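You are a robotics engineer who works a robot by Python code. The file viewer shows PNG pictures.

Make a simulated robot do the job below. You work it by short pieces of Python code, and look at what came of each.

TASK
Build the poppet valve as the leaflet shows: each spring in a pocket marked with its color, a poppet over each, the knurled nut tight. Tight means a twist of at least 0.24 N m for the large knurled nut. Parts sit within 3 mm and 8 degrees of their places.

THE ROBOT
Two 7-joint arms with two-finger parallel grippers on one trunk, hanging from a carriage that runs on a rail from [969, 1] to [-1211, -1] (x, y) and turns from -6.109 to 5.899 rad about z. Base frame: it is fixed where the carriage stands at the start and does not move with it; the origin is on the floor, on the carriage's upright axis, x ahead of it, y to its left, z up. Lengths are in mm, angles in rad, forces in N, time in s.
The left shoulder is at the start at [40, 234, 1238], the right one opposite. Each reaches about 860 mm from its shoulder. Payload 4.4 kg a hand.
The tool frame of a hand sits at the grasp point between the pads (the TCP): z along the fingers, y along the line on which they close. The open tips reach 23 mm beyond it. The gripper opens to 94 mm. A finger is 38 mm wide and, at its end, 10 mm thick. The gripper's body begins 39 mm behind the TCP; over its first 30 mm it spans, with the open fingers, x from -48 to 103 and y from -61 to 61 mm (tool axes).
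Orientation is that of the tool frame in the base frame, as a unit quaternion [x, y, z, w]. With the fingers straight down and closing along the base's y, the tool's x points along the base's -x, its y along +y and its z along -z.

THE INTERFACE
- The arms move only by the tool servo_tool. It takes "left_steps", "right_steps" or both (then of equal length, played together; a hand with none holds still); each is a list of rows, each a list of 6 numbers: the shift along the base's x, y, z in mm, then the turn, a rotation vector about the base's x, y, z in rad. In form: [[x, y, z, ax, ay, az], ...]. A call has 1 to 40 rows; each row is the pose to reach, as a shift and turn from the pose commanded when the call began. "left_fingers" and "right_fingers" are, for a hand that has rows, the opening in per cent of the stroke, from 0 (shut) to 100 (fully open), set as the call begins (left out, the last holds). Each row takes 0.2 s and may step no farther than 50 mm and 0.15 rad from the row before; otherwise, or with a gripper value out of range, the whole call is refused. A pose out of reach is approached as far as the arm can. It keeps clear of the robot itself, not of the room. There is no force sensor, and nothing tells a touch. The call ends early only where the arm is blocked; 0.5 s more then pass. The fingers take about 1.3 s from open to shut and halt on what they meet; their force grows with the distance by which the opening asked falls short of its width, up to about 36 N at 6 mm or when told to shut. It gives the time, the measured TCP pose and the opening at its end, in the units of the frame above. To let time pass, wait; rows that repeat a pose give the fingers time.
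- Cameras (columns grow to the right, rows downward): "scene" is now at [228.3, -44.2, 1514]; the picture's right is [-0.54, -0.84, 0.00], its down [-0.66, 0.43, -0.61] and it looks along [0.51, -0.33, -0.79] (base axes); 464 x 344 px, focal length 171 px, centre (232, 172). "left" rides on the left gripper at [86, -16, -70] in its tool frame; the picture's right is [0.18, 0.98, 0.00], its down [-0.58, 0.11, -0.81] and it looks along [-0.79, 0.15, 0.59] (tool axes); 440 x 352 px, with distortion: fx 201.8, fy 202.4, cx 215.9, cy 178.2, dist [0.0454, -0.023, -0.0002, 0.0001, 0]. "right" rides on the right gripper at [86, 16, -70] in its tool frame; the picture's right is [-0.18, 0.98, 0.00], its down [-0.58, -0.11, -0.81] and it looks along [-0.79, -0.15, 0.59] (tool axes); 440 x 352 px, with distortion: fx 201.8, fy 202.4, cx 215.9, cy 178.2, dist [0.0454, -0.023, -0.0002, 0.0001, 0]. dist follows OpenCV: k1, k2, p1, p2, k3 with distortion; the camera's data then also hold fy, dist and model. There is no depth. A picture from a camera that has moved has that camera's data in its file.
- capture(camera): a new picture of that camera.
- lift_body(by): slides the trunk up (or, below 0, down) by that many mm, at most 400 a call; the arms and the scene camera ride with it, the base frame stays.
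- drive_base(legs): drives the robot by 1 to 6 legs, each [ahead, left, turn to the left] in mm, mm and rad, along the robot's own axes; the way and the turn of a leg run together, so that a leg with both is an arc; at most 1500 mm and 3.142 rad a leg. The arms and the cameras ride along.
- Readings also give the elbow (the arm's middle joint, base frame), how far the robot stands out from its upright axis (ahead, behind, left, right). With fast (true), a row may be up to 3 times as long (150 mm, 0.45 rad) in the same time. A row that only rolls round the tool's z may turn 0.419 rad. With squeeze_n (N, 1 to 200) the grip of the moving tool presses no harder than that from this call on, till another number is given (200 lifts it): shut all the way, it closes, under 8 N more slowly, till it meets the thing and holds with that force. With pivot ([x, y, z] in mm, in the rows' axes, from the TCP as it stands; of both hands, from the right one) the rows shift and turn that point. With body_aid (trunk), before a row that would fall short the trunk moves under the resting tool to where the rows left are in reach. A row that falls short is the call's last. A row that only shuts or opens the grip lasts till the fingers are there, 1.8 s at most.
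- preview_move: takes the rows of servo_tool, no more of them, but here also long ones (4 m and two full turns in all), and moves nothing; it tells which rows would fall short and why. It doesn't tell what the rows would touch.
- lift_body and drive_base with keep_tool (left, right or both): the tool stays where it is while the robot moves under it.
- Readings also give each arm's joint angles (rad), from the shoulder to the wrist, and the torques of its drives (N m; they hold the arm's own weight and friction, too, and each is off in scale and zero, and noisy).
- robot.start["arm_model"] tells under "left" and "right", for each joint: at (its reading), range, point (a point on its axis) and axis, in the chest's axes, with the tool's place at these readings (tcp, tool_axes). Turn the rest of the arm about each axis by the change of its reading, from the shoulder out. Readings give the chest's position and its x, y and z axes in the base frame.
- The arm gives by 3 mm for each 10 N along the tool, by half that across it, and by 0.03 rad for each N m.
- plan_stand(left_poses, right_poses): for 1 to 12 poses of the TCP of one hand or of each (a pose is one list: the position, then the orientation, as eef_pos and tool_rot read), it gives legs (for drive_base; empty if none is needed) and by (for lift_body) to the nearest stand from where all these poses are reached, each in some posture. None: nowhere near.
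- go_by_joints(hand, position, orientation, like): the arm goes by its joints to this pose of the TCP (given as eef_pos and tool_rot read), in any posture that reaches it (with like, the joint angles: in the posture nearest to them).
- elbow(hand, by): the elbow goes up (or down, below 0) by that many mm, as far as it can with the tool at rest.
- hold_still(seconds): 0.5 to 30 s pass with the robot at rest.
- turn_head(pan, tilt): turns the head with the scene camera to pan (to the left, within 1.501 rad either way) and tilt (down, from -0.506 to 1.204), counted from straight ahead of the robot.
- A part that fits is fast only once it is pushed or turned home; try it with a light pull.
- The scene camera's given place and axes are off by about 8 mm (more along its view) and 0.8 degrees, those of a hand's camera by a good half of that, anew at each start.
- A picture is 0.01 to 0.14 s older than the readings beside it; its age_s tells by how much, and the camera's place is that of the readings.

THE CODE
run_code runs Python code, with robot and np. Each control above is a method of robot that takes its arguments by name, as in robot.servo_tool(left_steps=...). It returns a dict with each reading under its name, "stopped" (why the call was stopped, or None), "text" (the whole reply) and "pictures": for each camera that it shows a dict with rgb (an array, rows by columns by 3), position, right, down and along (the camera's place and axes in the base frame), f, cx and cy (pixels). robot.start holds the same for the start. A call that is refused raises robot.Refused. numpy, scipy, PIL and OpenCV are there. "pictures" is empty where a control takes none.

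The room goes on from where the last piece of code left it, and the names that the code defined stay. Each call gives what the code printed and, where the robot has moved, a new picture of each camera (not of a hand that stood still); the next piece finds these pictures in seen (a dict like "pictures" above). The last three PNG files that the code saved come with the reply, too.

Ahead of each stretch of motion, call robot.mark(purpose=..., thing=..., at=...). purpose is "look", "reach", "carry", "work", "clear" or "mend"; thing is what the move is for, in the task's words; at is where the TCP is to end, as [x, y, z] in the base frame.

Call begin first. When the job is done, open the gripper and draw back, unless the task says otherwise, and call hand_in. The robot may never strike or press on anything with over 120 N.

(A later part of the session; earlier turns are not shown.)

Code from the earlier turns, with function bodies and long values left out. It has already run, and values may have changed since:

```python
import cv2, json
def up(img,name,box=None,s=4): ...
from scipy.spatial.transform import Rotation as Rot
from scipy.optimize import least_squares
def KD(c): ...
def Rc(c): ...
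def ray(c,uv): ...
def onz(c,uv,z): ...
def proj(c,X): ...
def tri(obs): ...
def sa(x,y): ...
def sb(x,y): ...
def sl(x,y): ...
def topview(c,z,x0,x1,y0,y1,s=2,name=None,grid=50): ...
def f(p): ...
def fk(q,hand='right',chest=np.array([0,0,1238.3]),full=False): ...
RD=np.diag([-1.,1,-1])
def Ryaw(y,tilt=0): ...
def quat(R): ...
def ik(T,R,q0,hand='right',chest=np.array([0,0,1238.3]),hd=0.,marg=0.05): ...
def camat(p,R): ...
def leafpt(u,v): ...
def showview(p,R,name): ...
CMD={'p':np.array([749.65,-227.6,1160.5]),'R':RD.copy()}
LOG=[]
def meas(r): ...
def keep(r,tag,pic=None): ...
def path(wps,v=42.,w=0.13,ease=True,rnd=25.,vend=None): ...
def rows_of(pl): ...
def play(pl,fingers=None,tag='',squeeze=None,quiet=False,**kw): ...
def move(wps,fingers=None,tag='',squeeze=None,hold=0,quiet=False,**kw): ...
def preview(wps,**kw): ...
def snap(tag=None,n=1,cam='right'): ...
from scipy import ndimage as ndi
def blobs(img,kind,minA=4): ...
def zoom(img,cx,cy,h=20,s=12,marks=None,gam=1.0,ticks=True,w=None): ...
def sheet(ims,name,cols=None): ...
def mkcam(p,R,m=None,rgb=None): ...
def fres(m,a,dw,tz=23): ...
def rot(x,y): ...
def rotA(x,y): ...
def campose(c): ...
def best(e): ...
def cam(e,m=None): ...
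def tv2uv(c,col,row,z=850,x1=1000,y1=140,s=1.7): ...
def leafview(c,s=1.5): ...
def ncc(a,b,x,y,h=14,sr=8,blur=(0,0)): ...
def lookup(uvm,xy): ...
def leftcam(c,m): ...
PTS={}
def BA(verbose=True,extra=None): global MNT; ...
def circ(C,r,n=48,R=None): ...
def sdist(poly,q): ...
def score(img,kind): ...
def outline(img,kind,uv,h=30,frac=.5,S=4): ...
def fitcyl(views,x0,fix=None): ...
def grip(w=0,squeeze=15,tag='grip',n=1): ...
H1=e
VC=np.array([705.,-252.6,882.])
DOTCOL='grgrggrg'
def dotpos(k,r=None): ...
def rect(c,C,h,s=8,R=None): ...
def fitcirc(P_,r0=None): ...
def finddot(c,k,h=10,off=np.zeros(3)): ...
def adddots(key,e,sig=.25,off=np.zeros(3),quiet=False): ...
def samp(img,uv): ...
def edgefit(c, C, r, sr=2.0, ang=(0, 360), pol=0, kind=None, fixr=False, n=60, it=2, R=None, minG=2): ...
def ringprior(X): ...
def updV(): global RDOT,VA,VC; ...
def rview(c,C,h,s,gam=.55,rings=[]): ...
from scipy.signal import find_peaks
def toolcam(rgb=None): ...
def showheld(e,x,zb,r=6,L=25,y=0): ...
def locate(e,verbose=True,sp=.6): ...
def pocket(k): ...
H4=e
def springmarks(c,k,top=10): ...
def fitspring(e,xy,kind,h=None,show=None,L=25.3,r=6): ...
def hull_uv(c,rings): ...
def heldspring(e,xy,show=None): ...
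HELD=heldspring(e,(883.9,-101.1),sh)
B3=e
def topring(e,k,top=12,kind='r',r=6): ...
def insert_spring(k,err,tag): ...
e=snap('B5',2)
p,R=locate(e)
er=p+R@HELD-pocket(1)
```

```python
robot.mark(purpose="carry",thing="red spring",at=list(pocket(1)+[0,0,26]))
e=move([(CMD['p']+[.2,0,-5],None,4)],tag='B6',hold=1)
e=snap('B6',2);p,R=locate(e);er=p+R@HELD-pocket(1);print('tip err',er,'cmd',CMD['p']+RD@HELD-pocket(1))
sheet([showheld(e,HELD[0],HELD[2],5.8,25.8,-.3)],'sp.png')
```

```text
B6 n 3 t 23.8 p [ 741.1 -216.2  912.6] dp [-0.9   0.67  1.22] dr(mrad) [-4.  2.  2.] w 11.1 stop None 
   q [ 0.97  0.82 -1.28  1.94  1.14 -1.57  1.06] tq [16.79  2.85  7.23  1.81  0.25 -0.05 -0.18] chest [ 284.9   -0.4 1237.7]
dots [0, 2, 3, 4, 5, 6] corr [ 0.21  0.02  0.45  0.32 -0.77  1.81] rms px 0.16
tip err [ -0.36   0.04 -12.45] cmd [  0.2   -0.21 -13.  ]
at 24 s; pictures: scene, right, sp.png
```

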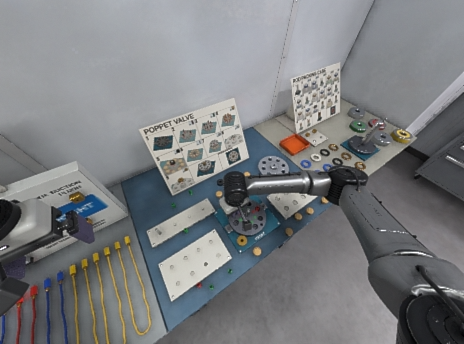

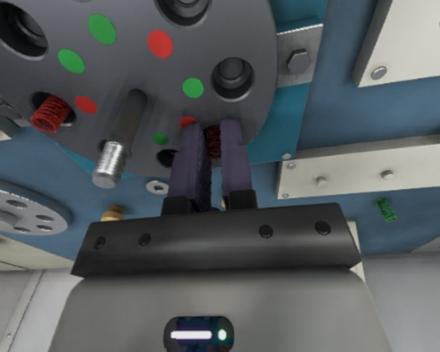

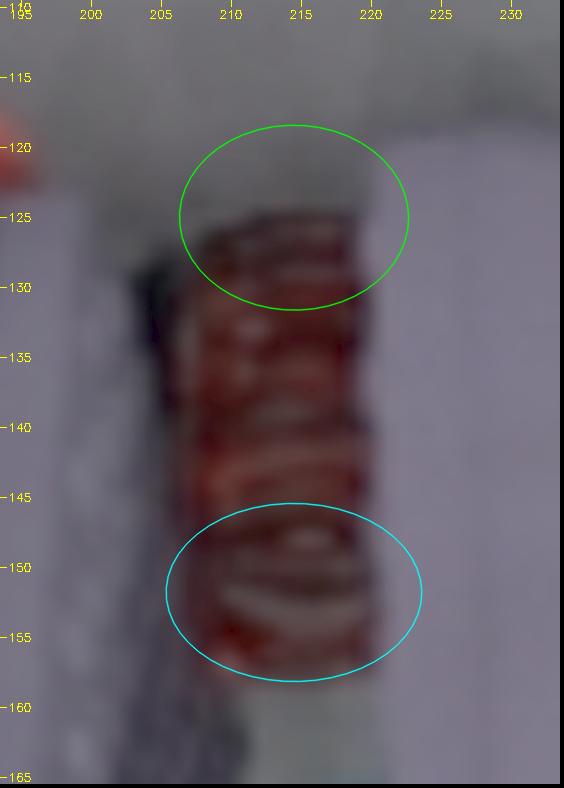

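```python
robot.mark(purpose="clear",thing="red spring",at=[741,-216,960])
e=grip(26,None,'rel');e=snap('B7',2);locate(e);c=cam(e)
o=topring(e,1,12);print('top',o[0]-pocket(1),o[2:])
sh=[zoom(c['rgb'],215,140,30,7,gam=.6,marks=springmarks(c,1,12))]
assert np.hypot(*(o[0]-pocket(1))[:2])<2
robot.mark(purpose="reach",thing="red spring",at=[606,9,891])
p=CMD['p']
W=[([p[0],p[1],935],None,25),([p[0]-10,p[1]+35,950],None),([612,0,935],None),([606,9,910],None,25)]
e=move(W,tag='C1',hold=1)
e=snap('C1',2);C1=e;print(best(e)[0])
xC=fitspring(e,(606,9),'r',show=sh,L=25.8,r=5.7);print(xC)
print(fitspring(e,(578.5,-22.7),'g',show=sh,L=25.8,r=5.7))
sheet(sh,'sp.png')
```

```text
rel n 1 t 24.5 p [ 743.5 -216.8  911.9] dp [1.5  0.07 0.52] dr(mrad) [-4.  2.  2.] w 26.1 stop None 
   q [ 0.97  0.82 -1.28  1.94  1.14 -1.56  1.06] tq [17.49  3.69  7.15  2.09  0.31 -0.12 -0.1 ] chest [ 285.1   -0.4 1237.7]
dots [0, 2, 3, 4, 5, 6] corr [-0.42 -0.15  0.64  0.19 -0.58  1.47] rms px 0.16
top [ 0.94  0.01 12.  ] (0.5862068965517241, 28)
C1 n 11 t 26.9 p [606.1   9.8 909.7] dp [ 0.1  0.8 -0.3] dr(mrad) [-4.  2.  2.] w 26.1 stop None 
   q [ 0.97  0.29 -1.5   2.09  1.01 -1.75  1.72] tq [16.03 -2.06  6.24  3.26  0.37 -0.06 -0.19] chest [ 284.1    0.1 1239.2]
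[605.69  10.35 910.18]
(array([604.62,   7.12,  -0.13]), np.float64(0.4129800535407533))
(array([578.74, -23.97,   0.25]), np.float64(0.4008065466859797))
at 27 s; pictures: scene, right, sp.png
```

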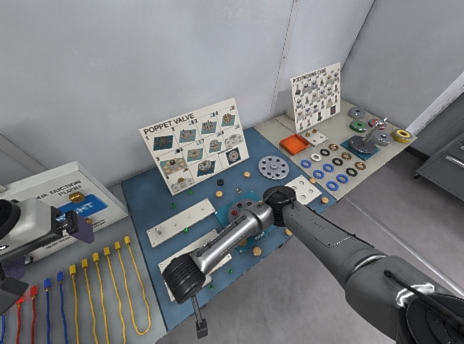

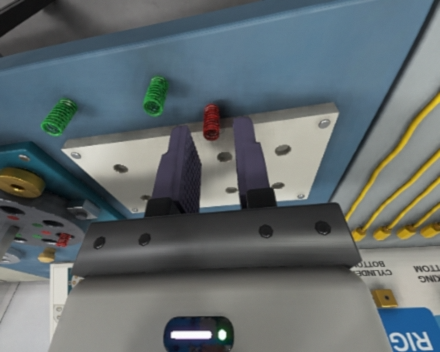

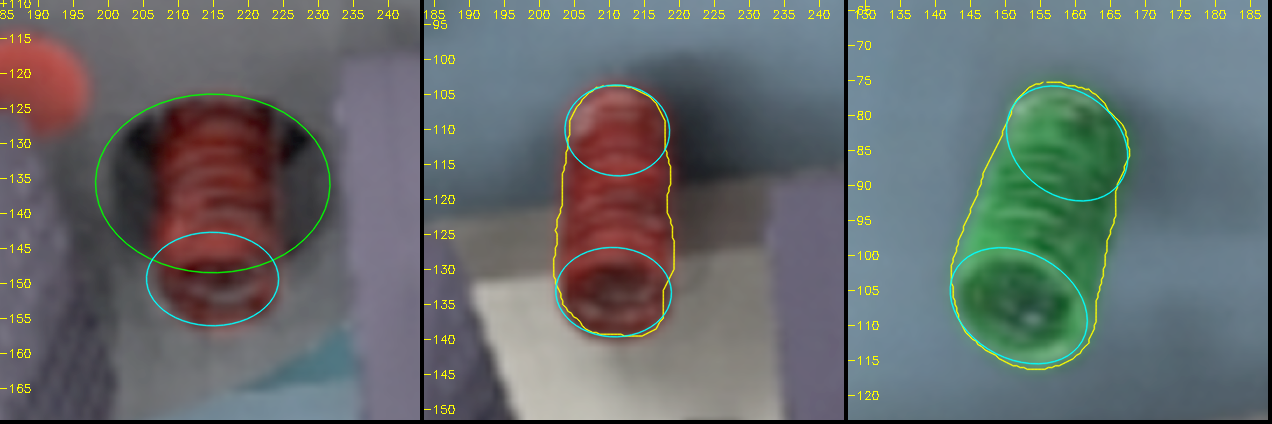

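```python
def best(e):
    pf,Rf=fk(e['q'],chest=e['chest']);wc=0 if e.get('contact') else .65
    if e.get('pic') is not None:
        pc,Rcam=campose(e['pic'])
        p,R=.45*e['p']+.25*pf+.3*pc,Rot.from_matrix([e['R'],Rf,Rcam]).mean().as_matrix()
    else: p,R=.6*e['p']+.4*pf,Rot.from_matrix([e['R'],Rf]).mean().as_matrix()
    return wc*e['cp']+(1-wc)*p,R
for l in LOG:
    if l['tag'] in('B5','B7') and l['pic'] is not None: adddots(l['tag'],l,.2,quiet=True)
xba=BA(False,ringprior);updV();print(PTS['spc'],PTS['s1'])
ZT=PTS['spc'][2]-15
def pick_spring(e,xy,kind,yaw=0.,show=None):
    x,sd=fitspring(e,xy,kind,show=show,L=25.8,r=5.7);print('spring at',x,sd)
    assert np.hypot(x[0]-xy[0],x[1]-xy[1])<5 and sd<1
    R=Ryaw(yaw);off=best(e)[0]-CMD['p']
    tg=np.array([x[0],x[1],ZT+39.7])-R@[0,-.3,0]-off*[.5,.5,0]
    move([(tg+[0,0,11],None,14),(tg,None,14)],tag='dn',hold=1,quiet=True)
    e=grip(0,15);assert 9<e['w']<13
    e=snap('g',2);return heldspring(e,x,show)
def carry_spring(k,via,yaw=0.,show=None,tag='hov'):
    R=Ryaw(yaw);tg=pocket(k)+[0,0,-5]-R@HELD
    robot.mark(purpose="carry",thing="red spring" if DOTCOL[k]=='r' else "green spring",at=list(tg-[0,0,8]))
    p=CMD['p']
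    e=move([([p[0],p[1],920],None,25)]+via+[(tg+[0,0,32],R),(tg,None,14)],tag=tag,hold=1)
    e=snap(tag,2);p,R=locate(e);er=p+R@HELD-pocket(k);print('tip err',er)
    if show is not None: show.append(showheld(e,HELD[0],HELD[2],5.8,25.8,-.3))
    return er
sh=[]
HELD=pick_spring(C1,(604.6,7.1),'r',show=sh)
er=carry_spring(3,[([612,-25,952],None),([660,-195,957],None)],show=sh)
sheet(sh,'sp.png')
```

```text
mount [  7.22   0.4   -4.18  -2.24  -4.06 -11.53  17.86   2.32] sd [0.5  0.23 0.51 1.21 1.26 1.3  0.2  0.43] left [ 2.05  2.82 -2.78  1.53 -3.61  2.68] rms 0.42841097375343024
VC [ 704.74 -253.65  883.46] RDOT 31.30760776298225 VA -0.0005275776672791221
[ 911.11 -255.01  866.34] [ 861.64 -155.9   862.92]
spring at [605.46   6.18  -0.08] 0.41527452069909154
grip n 1 t 29.2 p [604.5   7.5 890.9] dp [-1.02  1.28 -0.14] dr(mrad) [-4.  2.  2.] w 11.1 stop None 
   q [ 0.94  0.3  -1.53  2.07  0.97 -1.72  1.7 ] tq [16.13 -2.66  6.1   3.18  0.39 -0.14 -0.15] chest [ 284.2    0.  1239.1]
held by kinematics [-0.31 -0.24 39.82]
hov n 12 t 31.9 p [ 667.  -216.2  919. ] dp [-0.91  0.59  0.72] dr(mrad) [-4.  2.  2.] w 11.0 stop None 
   q [ 1.02  0.93 -1.43  2.19  1.13 -1.52  1.25] tq [15.12  2.67  6.5   2.39  0.35 -0.22 -0.11] chest [ 284.    -0.4 1236.8]
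dots [4, 5, 6] corr [-0.14 -0.24 -0.16  0.17  0.23 -0.2 ] rms px 0.04
tip err [-0.49 -0.47 -5.15]
at 32 s; pictures: scene, right, sp.png
```

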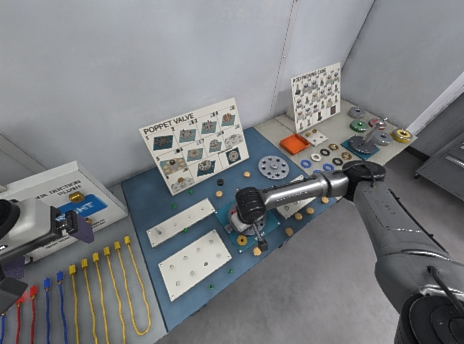

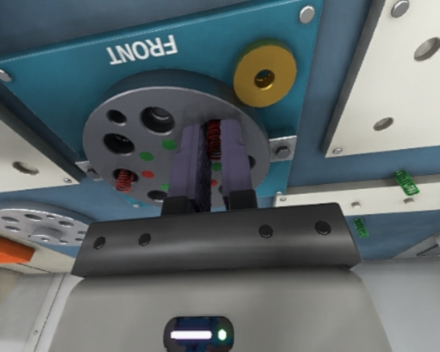

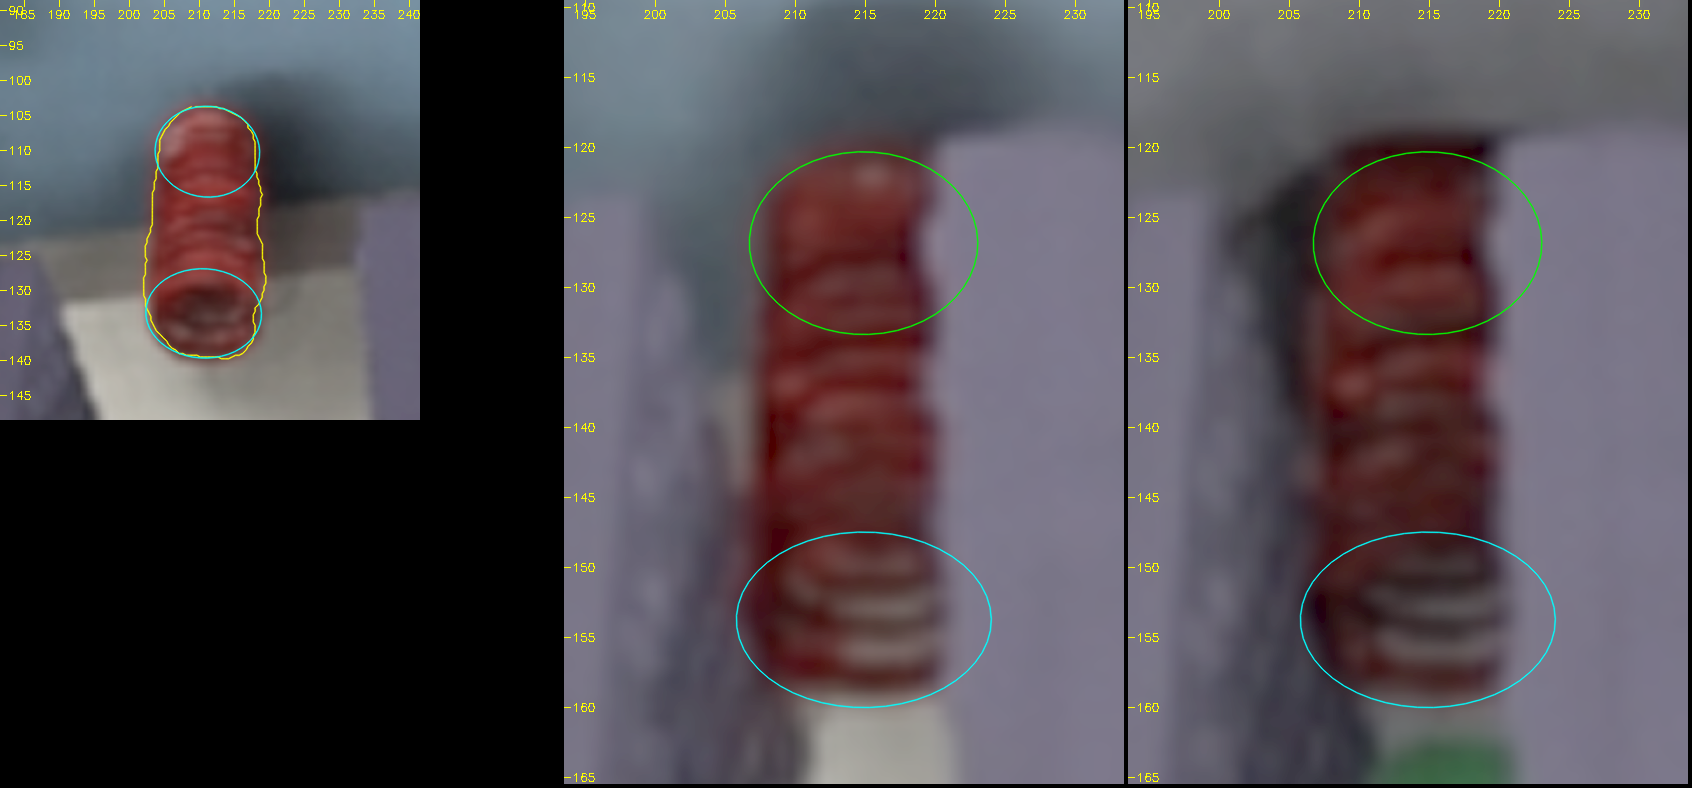

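```python
def heldfit(e,zb,kind,L=25.8,r=5.8,y=-.3):
    img=e['pic']['rgb'];c=toolcam();out=[]
    for end,z,sg in (('bot',zb,-1),('top',zb-L,1)):
        vs=lambda x:(proj(c,circ([x,y,z],r))[:,1]*sg).max()*sg
        v0=vs(.5);V=np.arange(v0-3,v0+3,.05)
        prof=np.mean([samp(img,np.c_[np.full(len(V),u),V]) for u in (213,214,215,216,217)],0)
        g=np.linalg.norm(np.gradient(prof,axis=0),axis=1);g=ndi.gaussian_filter1d(g,6)
        pk=find_peaks(g,height=.6*g.max())[0]
        v=V[(pk[-1] if sg>0 else pk[0]) if len(pk) else g.argmax()]
        out.append((end,round(v,2),round(.5+(v-v0)/(vs(1.5)-v0),2)))
    return out
gs=[l for l in LOG if l['tag'] in('Agrip','Bg','g')]
for l in gs: print(l['tag'],best(l)[0][2]-ZT,heldfit(l,best(l)[0][2]-ZT,'r'))
print(heldfit(LOG[-1],HELD[2],'r'),heldfit(B3,39.9,'r'),heldfit(H1,39.2,'r'))
```

```text
Agrip 39.79530597740825 [('bot', np.float64(119.66), np.float64(0.29)), ('top', np.float64(160.66), np.float64(-0.89))]
Bg 40.68797339912919 [('bot', np.float64(116.22), np.float64(2.45)), ('top', np.float64(158.13), np.float64(0.6))]
g 39.82046222709596 [('bot', np.float64(121.38), np.float64(-1.16)), ('top', np.float64(159.43), np.float64(0.3))]
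[('bot', np.float64(118.63), np.float64(1.12)), ('top', np.float64(159.33), np.float64(0.4))] [('bot', np.float64(118.51), np.float64(1.16)), ('top', np.float64(158.24), np.float64(1.4))] [('bot', np.float64(119.32), np.float64(1.04)), ('top', np.float64(158.69), np.float64(1.75))]
at 32 s; pictures: none, as the robot has not moved
```

```python
def seat_spring(k,er,show=None,depth=-13.):
    p=CMD['p'].copy();d=-.85*np.array([er[0],er[1],0])
    e=move([(p+d+[0,0,-2],None,4),(p+d+[0,0,depth-er[2]],None,4)],tag='in',hold=1)
    e=snap('in',2);p,R=locate(e);er=p+R@HELD-pocket(k);print('tip err',er)
    return e,er
def release_spring(k,show=None,w=26):
    robot.mark(purpose="clear",thing="red spring" if DOTCOL[k]=='r' else "green spring",at=list(CMD['p']+[0,0,40]))
    e=grip(w,None,'rel');e=snap('rel',2);locate(e);c=cam(e)
    o=topring(e,k,12,DOTCOL[k]);print('top',o[0]-pocket(k),o[2:])
    if show is not None: show.append(zoom(c['rgb'],215,140,30,9,gam=.6,marks=springmarks(c,k,12)))
    return o[0]-pocket(k)
HELD[0]=.4;p,R=LOG[-1]['ba'];er=p+R@HELD-pocket(3)
e,er=seat_spring(3,er);sh=[]
if er[2]<-11.8: release_spring(3,sh)
else: sh.append(showheld(e,HELD[0],HELD[2],5.8,25.8,-.3))
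sheet(sh,'sp.png')
```

```text
in n 5 t 33.0 p [ 667.  -216.3  911.6] dp [-1.94  0.09  1.17] dr(mrad) [-4.  4.  2.] w 11.0 stop None 
   q [ 1.01  0.92 -1.44  2.18  1.12 -1.51  1.25] tq [14.06  2.66  5.79  0.78  0.1   0.17 -0.12] chest [ 283.8   -0.5 1236.9]
dots [4, 5, 6] corr [ 0.3  -0.09  0.62 -0.15 -0.12 -0.06] rms px 0.05
tip err [ -0.09   0.19 -11.86]
rel n 1 t 33.9 p [ 668.7 -216.   910. ] dp [-0.24  0.39 -0.43] dr(mrad) [ 4. -2.  2.] w 26.0 stop None 
   q [ 1.01  0.92 -1.44  2.18  1.12 -1.5   1.25] tq [14.49  3.82  6.54  2.19  0.35 -0.11 -0.14] chest [ 284.    -0.5 1236.8]
dots [1, 2, 5, 6] corr [ 0.17  0.67 -0.68 -0.73  0.58  1.06] rms px 0.08
top [-0.5   0.39 12.  ] (0.6470588235294118, 33)
at 34 s; pictures: scene, right, sp.png
```

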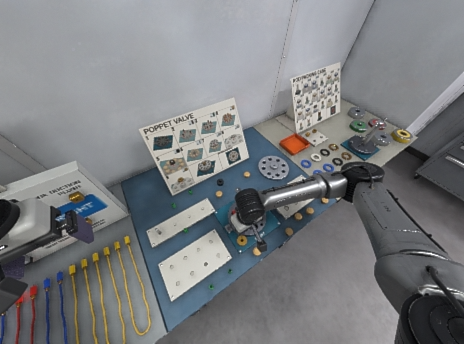

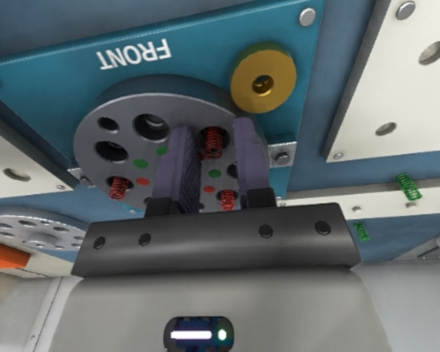

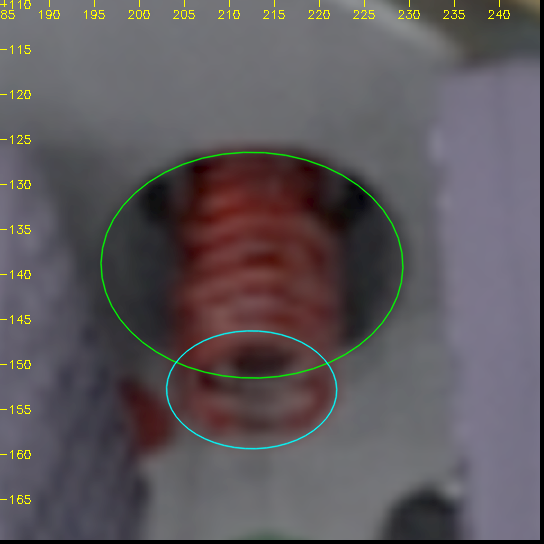

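```python
def goto_spring(xy,via,name,yaw=0.):
    robot.mark(purpose="reach",thing=name,at=[xy[0],xy[1],891])
    p=CMD['p'];R=Ryaw(yaw)
    e=move([([p[0],p[1],936],None,25)]+via+[([xy[0],xy[1],934],R),([xy[0],xy[1],910],None,25)],tag='hovp',hold=1)
    return snap('hovp',2)
def refine_held(kind):
    e=LOG[-1];hf=heldfit(e,HELD[2],kind);print(hf)
    return hf
sh=[]
e=goto_spring((583.8,-96),[([650,-190,945],None)],'green spring')
HELD=pick_spring(e,(583.8,-96),'g',show=sh);print(heldfit(LOG[-1],HELD[2],'g'))
er=carry_spring(4,[([592,-120,948],None),([645,-235,955],None)],show=sh);print(heldfit(LOG[-1],HELD[2],'g'))
sheet(sh,'sp.png')
```

```text
hovp n 8 t 36.0 p [583.7 -95.  909.5] dp [-0.1  1.  -0.5] dr(mrad) [ 2. -2.  0.] w 26.0 stop None 
   q [ 0.94  0.6  -1.51  2.33  0.98 -1.7   1.67] tq [14.92  0.28  5.52  3.27  0.52 -0.21 -0.14] chest [ 284.1   -0.2 1236.8]
spring at [584.14 -97.04  -0.14] 0.3621978954932397
grip n 1 t 38.3 p [584.  -94.9 890.2] dp [-0.23  2.12 -0.84] dr(mrad) [ 2. -2.  0.] w 10.7 stop None 
   q [ 0.92  0.61 -1.54  2.3   0.94 -1.66  1.65] tq [14.3   0.62  5.23  3.35  0.39 -0.13 -0.15] chest [ 284.    -0.3 1236.7]
held by kinematics [-0.02 -0.52 39.27]
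[('bot', np.float64(118.71), np.float64(1.5)), ('top', np.float64(157.77), np.float64(2.59))]
hov n 10 t 40.7 p [ 653.7 -252.   917.7] dp [ 0.65  1.32 -0.03] dr(mrad) [ 2. -2.  0.] w 10.7 stop None 
   q [ 0.99  1.04 -1.41  2.24  1.13 -1.48  1.19] tq [13.46  4.62  6.13  1.74  0.32 -0.06 -0.2 ] chest [ 284.    -0.3 1236.7]
few dots 1
tip err [ 0.05  0.54 -5.12]
[('bot', np.float64(118.51), np.float64(1.66)), ('top', np.float64(160.52), np.float64(-0.15))]
at 41 s; pictures: scene, right, sp.png
```

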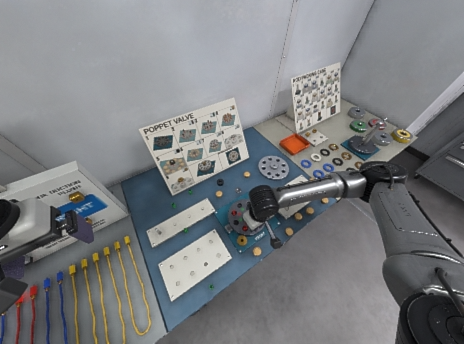

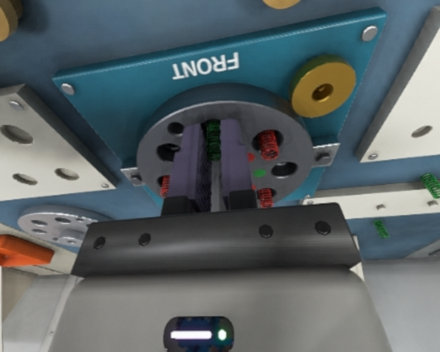

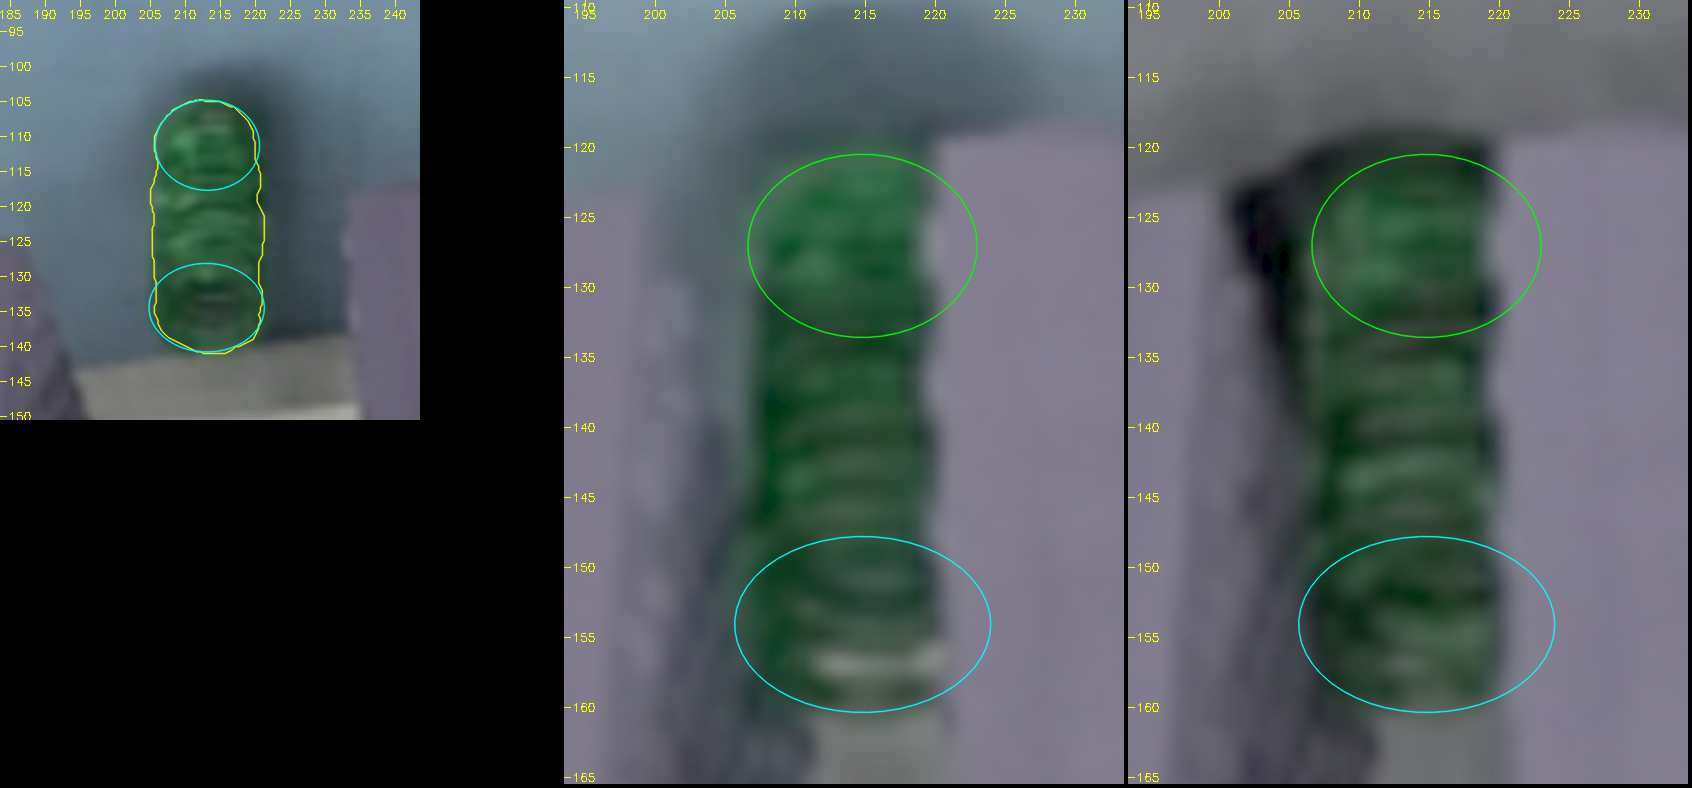

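```python
def fingermask(w):
    # image mask of the gripper at opening w
    c=toolcam();m=np.zeros((352,440),np.uint8)
    for s in(-1,1):
        a=w/2;pts=[[x,s*y,z] for x in(-19.5,19.5) for y,z in((a,24),(a+12,24),(a+15,9),(a,-40),(a+22,-40))]
        cv2.fillConvexPoly(m,np.round(hull_uv(c,[np.array(pts,float)])).astype(np.int32),1)
    cv2.fillConvexPoly(m,np.array([[70,218],[345,198],[400,352],[40,352]],np.int32),1)
    return cv2.dilate(m,np.ones((3,3),np.uint8))
def edgepts(c,C,r,sr,ang,pol=0,kind=None,mask=None,n=72,minG=4):
    A=np.radians(np.arange(ang[0],ang[1],360/n));t=np.arange(-sr,sr+.01,.1);D=np.c_[np.cos(A),np.sin(A),0*A]
    pts=np.array(C)+(r+t)[None,:,None]*D[:,None,:];uv=proj(c,pts.reshape(-1,3));Yc=(pts.reshape(-1,3)-c['position'])@Rc(c)
    ok=(uv[:,0]>1)&(uv[:,0]<438)&(uv[:,1]>1)&(uv[:,1]<350)&(np.hypot(Yc[:,0],Yc[:,1])<1.5*Yc[:,2])
    if mask is not None: ok&=mask[np.clip(np.round(uv[:,1]),0,351).astype(int),np.clip(np.round(uv[:,0]),0,439).astype(int)]==0
    ok=ok.reshape(len(A),len(t)).all(1);v=samp(c['rgb'],uv).reshape(len(A),len(t),3)
    if kind: g=np.gradient(score(v,kind),axis=1)*10*pol
    elif pol: g=np.gradient(v.mean(2),axis=1)*10*pol
    else: g=np.linalg.norm(np.gradient(v,axis=1),axis=2)*10
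    g=ndi.gaussian_filter1d(g,2,axis=1);j=g.argmax(1);ok&=(j>1)&(j<len(t)-2)&(g.max(1)>minG)
    return uv.reshape(len(A),len(t),2)[np.arange(len(A)),j][ok]
def locate(e,verbose=True,sp=.5,extra=None,heldmask=None):
    p0,R0_=best(e);e.pop('ba',None);mk=fingermask(e['w']+1);d=np.zeros(6)
    if heldmask is not None: mk=mk|heldmask
    cm=lambda d:mkcam(p0+d[:3],Rot.from_rotvec(d[3:]/1000).as_matrix()@R0_,rgb=e['pic']['rgb'])
    for sr in(2.5,1.3):
        c=cm(d);F=[]
        for k in range(8):
            U=edgepts(c,dotpos(k),5.35,sr,(0,360),-1,DOTCOL[k],mk,n=30,minG=8)
            if len(U)>=9: F.append((dotpos(k),5.35,U,k))
        if not F:
            if verbose: print('no dots')
            return p0,R0_
        def f(d):
            c=cm(d);r=[(np.linalg.norm((onz(c,U,C[2])-C)[:,:2],axis=1)-r_-d[6])/.3 for C,r_,U,k in F]
            return np.concatenate(r+[d[:3]/sp,d[3:6]/1.5,[d[6]/.12]])
        cm=lambda d:mkcam(p0+d[:3],Rot.from_rotvec(d[3:6]/1000).as_matrix()@R0_,rgb=e['pic']['rgb'])
        s=least_squares(f,np.r_[d[:6],0],loss='cauchy',f_scale=1.5);d=s.x
    e['ba']=(p0+d[:3],Rot.from_rotvec(d[3:6]/1000).as_matrix()@R0_)
    if verbose: print('dots',[(o[3],len(o[2])) for o in F],'corr',d,'med mm',round(.3*np.median(abs(s.fun[:-7])),2))
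    return e['ba']
e=LOG[-1];p,R=locate(e);er=p+R@HELD-pocket(4);print(er)
c=cam(e);o=edgefit(c,VC,73.5,ang=(120,240),sr=2.5);print('rim',o[0]-VC,o[1:])
l=[l for l in LOG if l['tag']=='hov'][1];print(locate(l)[0]+RD@[.4,-.3,39.8]-pocket(3));o=edgefit(cam(l),VC,73.5,ang=(120,240),sr=2.5);print('rim',o[0]-VC,o[1:])
im=c['rgb'].copy();im[fingermask(11.7)>0]//=2
sheet([zoom(im,215,130,55,7,gam=.6,w=90,marks=[(proj(c,circ(pocket(k),11.2)),(0,255,0),'l') for k in range(8)]+[(proj(c,circ(VC,o[1],120)),(255,255,0),'l')])],'sp.png')
```

```text
no dots
[ 0.05  0.54 -5.12]
rim [-1.09 -0.45  0.  ] (np.float64(74.375626742565), 0.9047619047619048, 20)
dots [(1, 10), (4, 15), (5, 30), (6, 30)] corr [-0.26 -0.19 -0.15 -1.    0.92  0.59 -0.12] med mm 0.11
[-1.24 -0.31 -5.12]
rim [-1.19  0.55  0.  ] (np.float64(74.50080823281937), 1.0, 20)
at 41 s; pictures: sp.png
```

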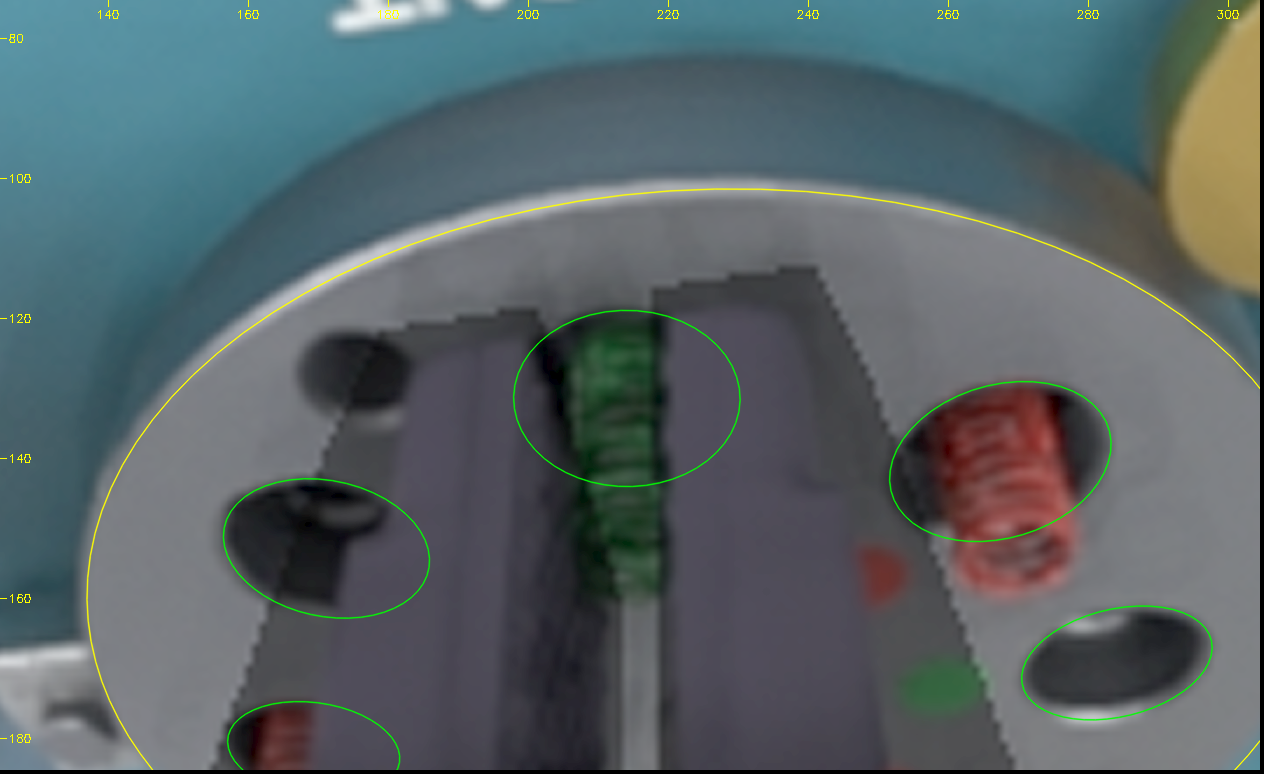

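```python
def fingermask(w):
    c=toolcam();m=np.zeros((352,440),np.uint8)
    for s in(-1,1):
        a=(w-1)/2;pts=[[x,s*y,z] for x in(-18,18) for y,z in((a,23),(a+10.5,23),(a+13.5,9),(a,-40),(a+17,-40))]
        cv2.fillConvexPoly(m,np.round(hull_uv(c,[np.array(pts,float)])).astype(np.int32),1)
    cv2.fillConvexPoly(m,np.array([[70,218],[345,198],[400,352],[40,352]],np.int32),1)
    return cv2.dilate(m,np.ones((3,3),np.uint8))
p,R=locate(e);er=p+R@HELD-pocket(4);print(er)
e,er=seat_spring(4,er,depth=-12.5);sh=[]
if er[2]<-11.3: release_spring(4,sh)
else: sh.append(showheld(e,HELD[0],HELD[2],5.8,25.8,-.3))
sheet(sh,'sp.png')
```

```text
dots [(2, 19)] corr [-0.19  0.68 -0.29  0.01  0.32  0.22  0.06] med mm 0.12
[-0.15  1.22 -5.41]
in n 4 t 41.6 p [ 652.9 -254.4  910.2] dp [-0.28 -0.05 -0.43] dr(mrad) [ 2. -2.  0.] w 10.7 stop None 
   q [ 0.98  1.04 -1.42  2.23  1.11 -1.46  1.18] tq [13.45  4.94  6.15  1.95  0.35 -0.32 -0.13] chest [ 284.    -0.3 1236.7]
dots [(2, 21), (3, 9)] corr [ 0.05  0.35 -0.18 -0.1   0.47  0.26  0.02] med mm 0.11
tip err [  0.05  -0.39 -12.39]
rel n 1 t 42.4 p [ 652.9 -254.5  910.1] dp [-0.28 -0.15 -0.53] dr(mrad) [ 2. -2.  0.] w 25.8 stop None 
   q [ 0.98  1.04 -1.42  2.23  1.11 -1.46  1.18] tq [13.74  4.5   6.39  2.38  0.35 -0.16 -0.15] chest [ 284.    -0.3 1236.7]
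dots [(7, 21)] corr [ 0.02  0.48 -0.19  0.17  0.3   0.23  0.13] med mm 0.11
top [-0.31  0.06 12.  ] (0.4090909090909091, 21)
at 42 s; pictures: scene, right, sp.png
```

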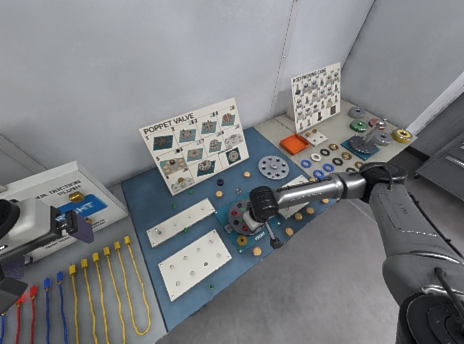

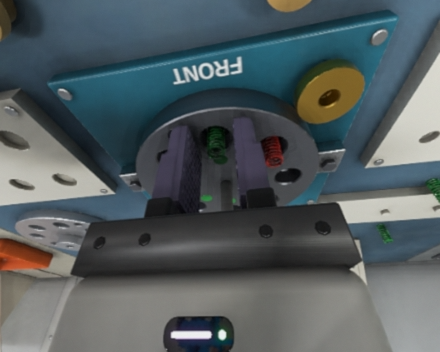

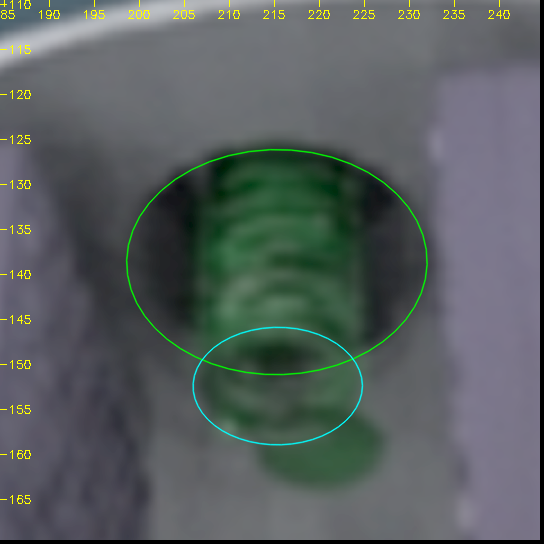

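```python
sh=[]
e=goto_spring((579.3,-25),[([635,-215,948],None),([590,-60,945],None)],'green spring')
HELD=pick_spring(e,(579.3,-25),'g',show=sh);print(heldfit(LOG[-1],HELD[2],'g'))
er=carry_spring(5,[([588,-55,950],None),([660,-268,955],None)],show=sh);print(heldfit(LOG[-1],HELD[2],'g'))
sheet(sh,'sp.png')
```

```text
hovp n 10 t 44.8 p [579.5 -23.6 909. ] dp [ 0.2  1.4 -1. ] dr(mrad) [ 2. -2.  0.] w 25.8 stop None 
   q [ 1.01  0.39 -1.59  2.23  1.02 -1.7   1.8 ] tq [15.26 -1.32  5.9   3.19  0.34 -0.17 -0.12] chest [ 284.2   -0.3 1236.2]
spring at [577.91 -24.12  -0.48] 1.805963341801963
Traceback (most recent call last):
  File "code48", line 4, in <module>
    HELD=pick_spring(e,(579.3,-25),'g',show=sh);print(heldfit(LOG[-1],HELD[2],'g'))
  File "code42", line 15, in pick_spring
    assert np.hypot(x[0]-xy[0],x[1]-xy[1])<5 and sd<1
           ^^^^^^^^^^^^^^^^^^^^^^^^^^^^^^^^^^^^^^^^^^
AssertionError
at 45 s; pictures: scene, right
```

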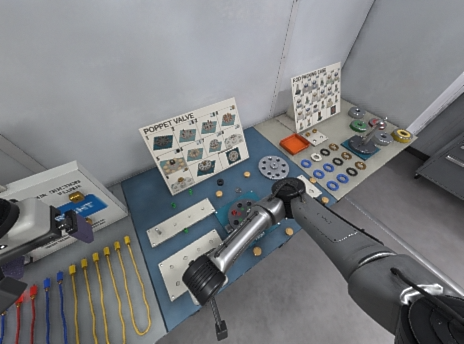

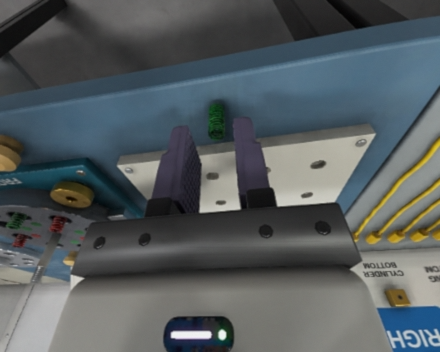

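```python
_outline=outline
def outline(img,kind,uv,h=30,frac=.42,S=4):
    o=_outline(img,kind,uv,h,frac,S)
    hp=o[cv2.convexHull(o.astype(np.float32),returnPoints=False)[:,0]]
    return o[sdist(hp,o)>-.5]
print(fitspring(e,(579.3,-25),'g',show=sh,L=25.8,r=5.7))
sheet(sh,'sp.png')
```

```text
(array([578.5 , -24.11,   0.04]), np.float64(0.4043342226240675))
at 45 s; pictures: sp.png
```

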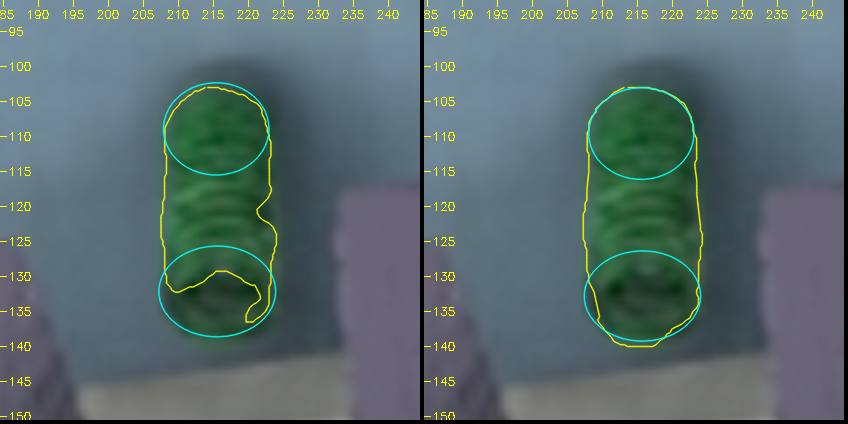

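```python
sh=[]
HELD=pick_spring(e,(578.5,-24.1),'g',show=sh);print(heldfit(LOG[-1],HELD[2],'g'))
er=carry_spring(5,[([588,-55,950],None),([660,-268,955],None)],show=sh);print(heldfit(LOG[-1],HELD[2],'g'))
sheet(sh[1:],'sp.png')
```

```text
spring at [578.49 -24.11   0.04] 0.4059438016609354
grip n 1 t 47.0 p [580.  -23.8 889.9] dp [ 1.43  0.21 -1.14] dr(mrad) [ 2. -2.  0.] w 11.0 stop None 
   q [ 0.99  0.39 -1.62  2.19  0.98 -1.67  1.78] tq [15.49 -1.6   5.79  3.31  0.39 -0.11 -0.1 ] chest [ 284.2   -0.4 1236.2]
held by kinematics [ 0.4  -0.38 39.37]
[('bot', np.float64(120.41), np.float64(0.0)), ('top', np.float64(159.94), np.float64(0.3))]
hov n 13 t 49.8 p [ 669.2 -288.1  918.2] dp [0.61 1.76 0.37] dr(mrad) [ 4. -2.  2.] w 10.9 stop None 
   q [ 1.07  1.12 -1.48  2.18  1.18 -1.4   1.08] tq [13.94  4.62  6.4   2.03  0.3  -0.21 -0.11] chest [ 285.7   -0.6 1237. ]
dots [(1, 30), (2, 30), (3, 30), (4, 24)] corr [-0.02  0.6  -0.29 -0.14  0.43 -0.23  0.02] med mm 0.09
tip err [ 0.24  1.28 -5.27]
[('bot', np.float64(117.61), np.float64(2.33)), ('top', np.float64(159.59), np.float64(0.65))]
at 50 s; pictures: scene, right, sp.png
```

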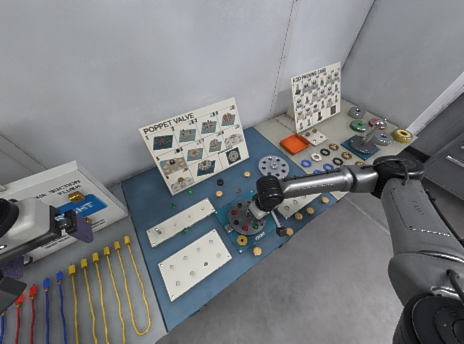

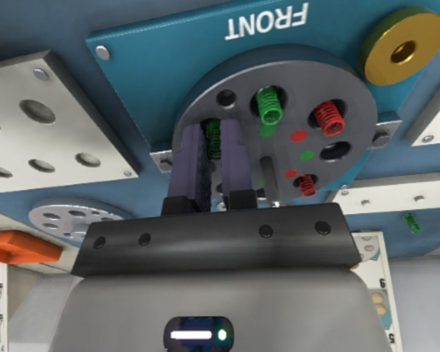

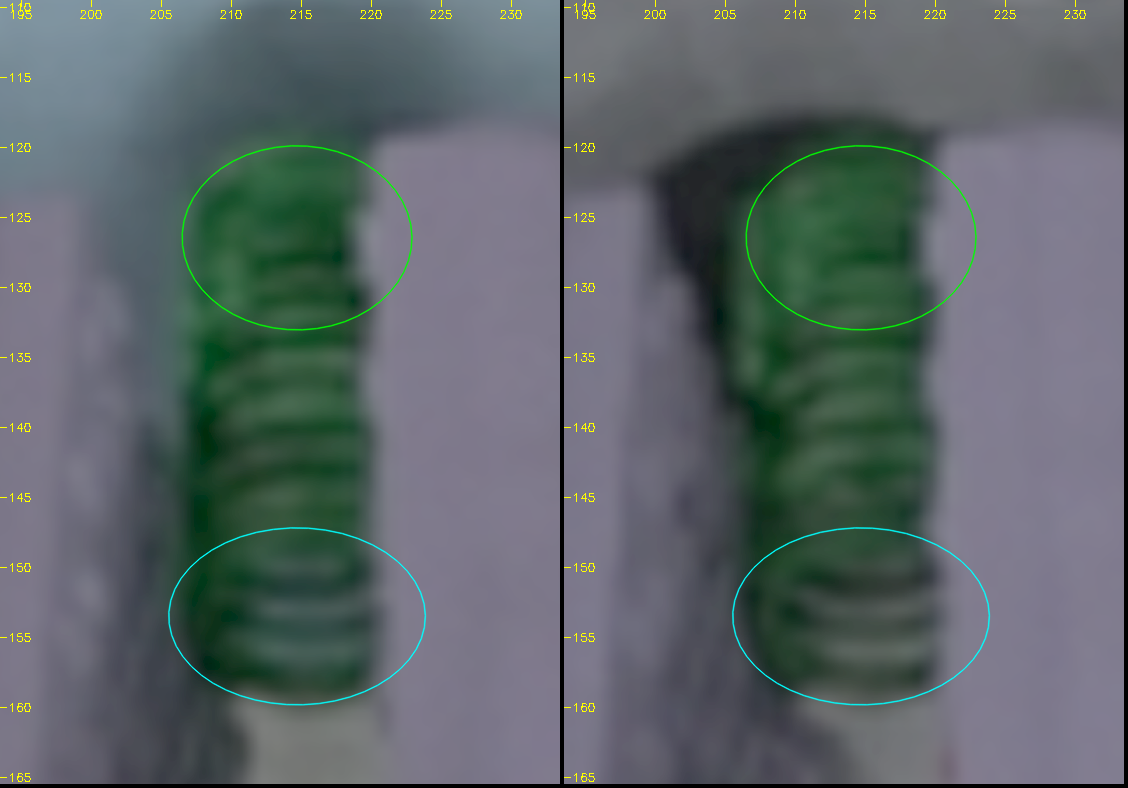

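```python
sh=[]
e,er=seat_spring(5,er*[1,.85,1],depth=-12.5)
assert er[2]<-11.3
t=release_spring(5,sh);assert np.hypot(*t[:2])<2
HIGH=975
e=goto_spring((789.8,-29.3),[([668,-284,HIGH],None),([705,-205,HIGH],None),([780,-50,945],None)],'green spring')
print(fitspring(e,(789.8,-29.3),'g',show=sh,L=25.8,r=5.7))
sheet(sh,'sp.png')
```

```text
in n 4 t 50.6 p [ 667.6 -289.9  910.2] dp [-0.79  0.88 -0.41] dr(mrad) [ 2. -2.  0.] w 10.9 stop None 
   q [ 1.05  1.12 -1.49  2.17  1.17 -1.39  1.08] tq [13.43  5.11  6.24  1.76  0.33 -0.12 -0.15] chest [ 285.6   -0.7 1237. ]
dots [(0, 11), (1, 30), (2, 30), (3, 30), (4, 25)] corr [-0.36  0.4  -0.43 -0.69  0.72  0.95  0.06] med mm 0.1
tip err [ -0.7   -0.24 -12.64]
rel n 1 t 51.4 p [ 667.5 -290.   910.1] dp [-0.89  0.78 -0.51] dr(mrad) [ 2. -2.  0.] w 26.0 stop None 
   q [ 1.05  1.12 -1.49  2.17  1.17 -1.39  1.08] tq [13.42  4.48  6.37  1.55  0.41 -0.22 -0.18] chest [ 285.6   -0.7 1237. ]
dots [(1, 30), (2, 30), (3, 30), (4, 17), (6, 21)] corr [-0.9   0.21 -0.19 -0.98  1.2   0.62 -0.01] med mm 0.1
top [-0.58 -0.61 12.  ] (0.7647058823529411, 33)
hovp n 12 t 54.1 p [786.6 -28.  908.4] dp [-3.2  1.3 -1.6] dr(mrad) [ 2. -2.  2.] w 26.0 stop None 
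   q [ 1.16  0.34 -1.49  1.6   1.19 -1.53  1.25] tq [21.06 -1.23  7.39  2.13  0.31 -0.1  -0.12] chest [ 284.6   -0.1 1237.4]
(array([790.47, -30.68,  -0.05]), np.float64(0.471984687872753))
at 54 s; pictures: scene, right, sp.png
```

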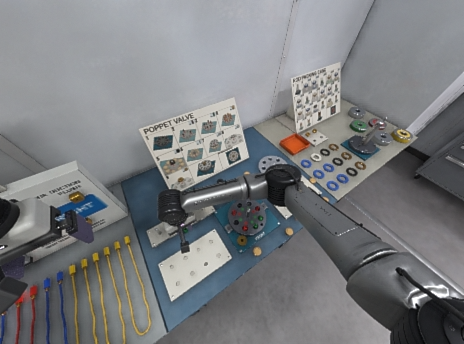

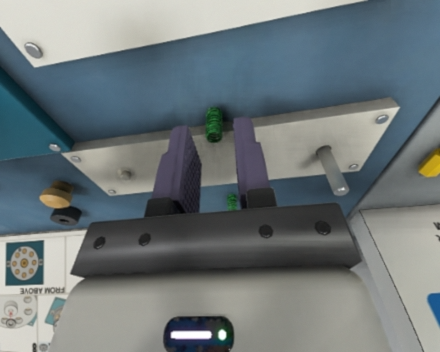

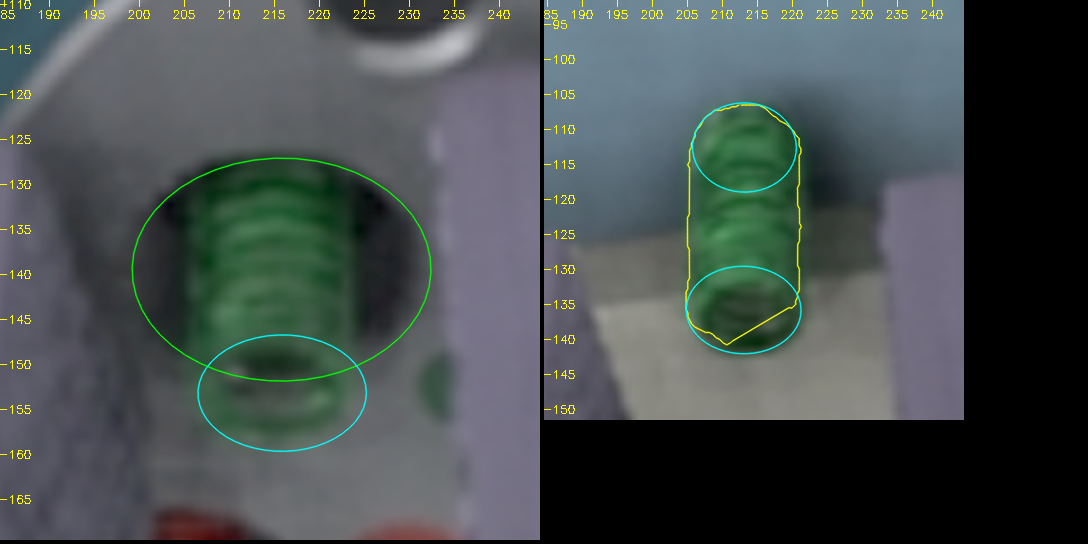

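```python
sh=[]
HELD=pick_spring(e,(790.4,-30.6),'g',show=sh);print(heldfit(LOG[-1],HELD[2],'g'))
er=carry_spring(2,[([778,-55,950],None),([712,-185,955],None)],show=sh);print(heldfit(LOG[-1],HELD[2],'g'))
sheet(sh[1:],'sp.png')
```

```text
spring at [790.44 -30.67  -0.06] 0.4989634143643124
grip n 1 t 56.5 p [789.4 -30.1 890.7] dp [-1.46  0.48 -0.34] dr(mrad) [ 2. -2.  0.] w 10.7 stop None 
   q [ 1.14  0.33 -1.49  1.57  1.16 -1.5   1.23] tq [21.22 -1.85  7.34  1.84  0.4  -0.16 -0.15] chest [ 284.6   -0.2 1237.4]
held by kinematics [ 0.2  -0.2  39.74]
[('bot', np.float64(118.51), np.float64(1.29)), ('top', np.float64(158.93), np.float64(0.9))]
hov n 11 t 58.9 p [ 705.4 -200.4  917.6] dp [ 0.43  1.28 -0.59] dr(mrad) [ 2. -2.  2.] w 10.7 stop None 
   q [ 1.1   0.85 -1.47  2.07  1.18 -1.49  1.22] tq [16.15  2.15  6.82  1.63  0.38 -0.07 -0.16] chest [ 284.6   -0.1 1237. ]
dots [(0, 30), (3, 30), (4, 30), (5, 30), (6, 30), (7, 9)] corr [ 0.05  0.48  0.08 -1.48  0.57  1.43  0.03] med mm 0.09
tip err [ 0.17  0.85 -4.92]
[('bot', np.float64(117.56), np.float64(2.08)), ('top', np.float64(158.78), np.float64(1.05))]
at 59 s; pictures: scene, right, sp.png
```

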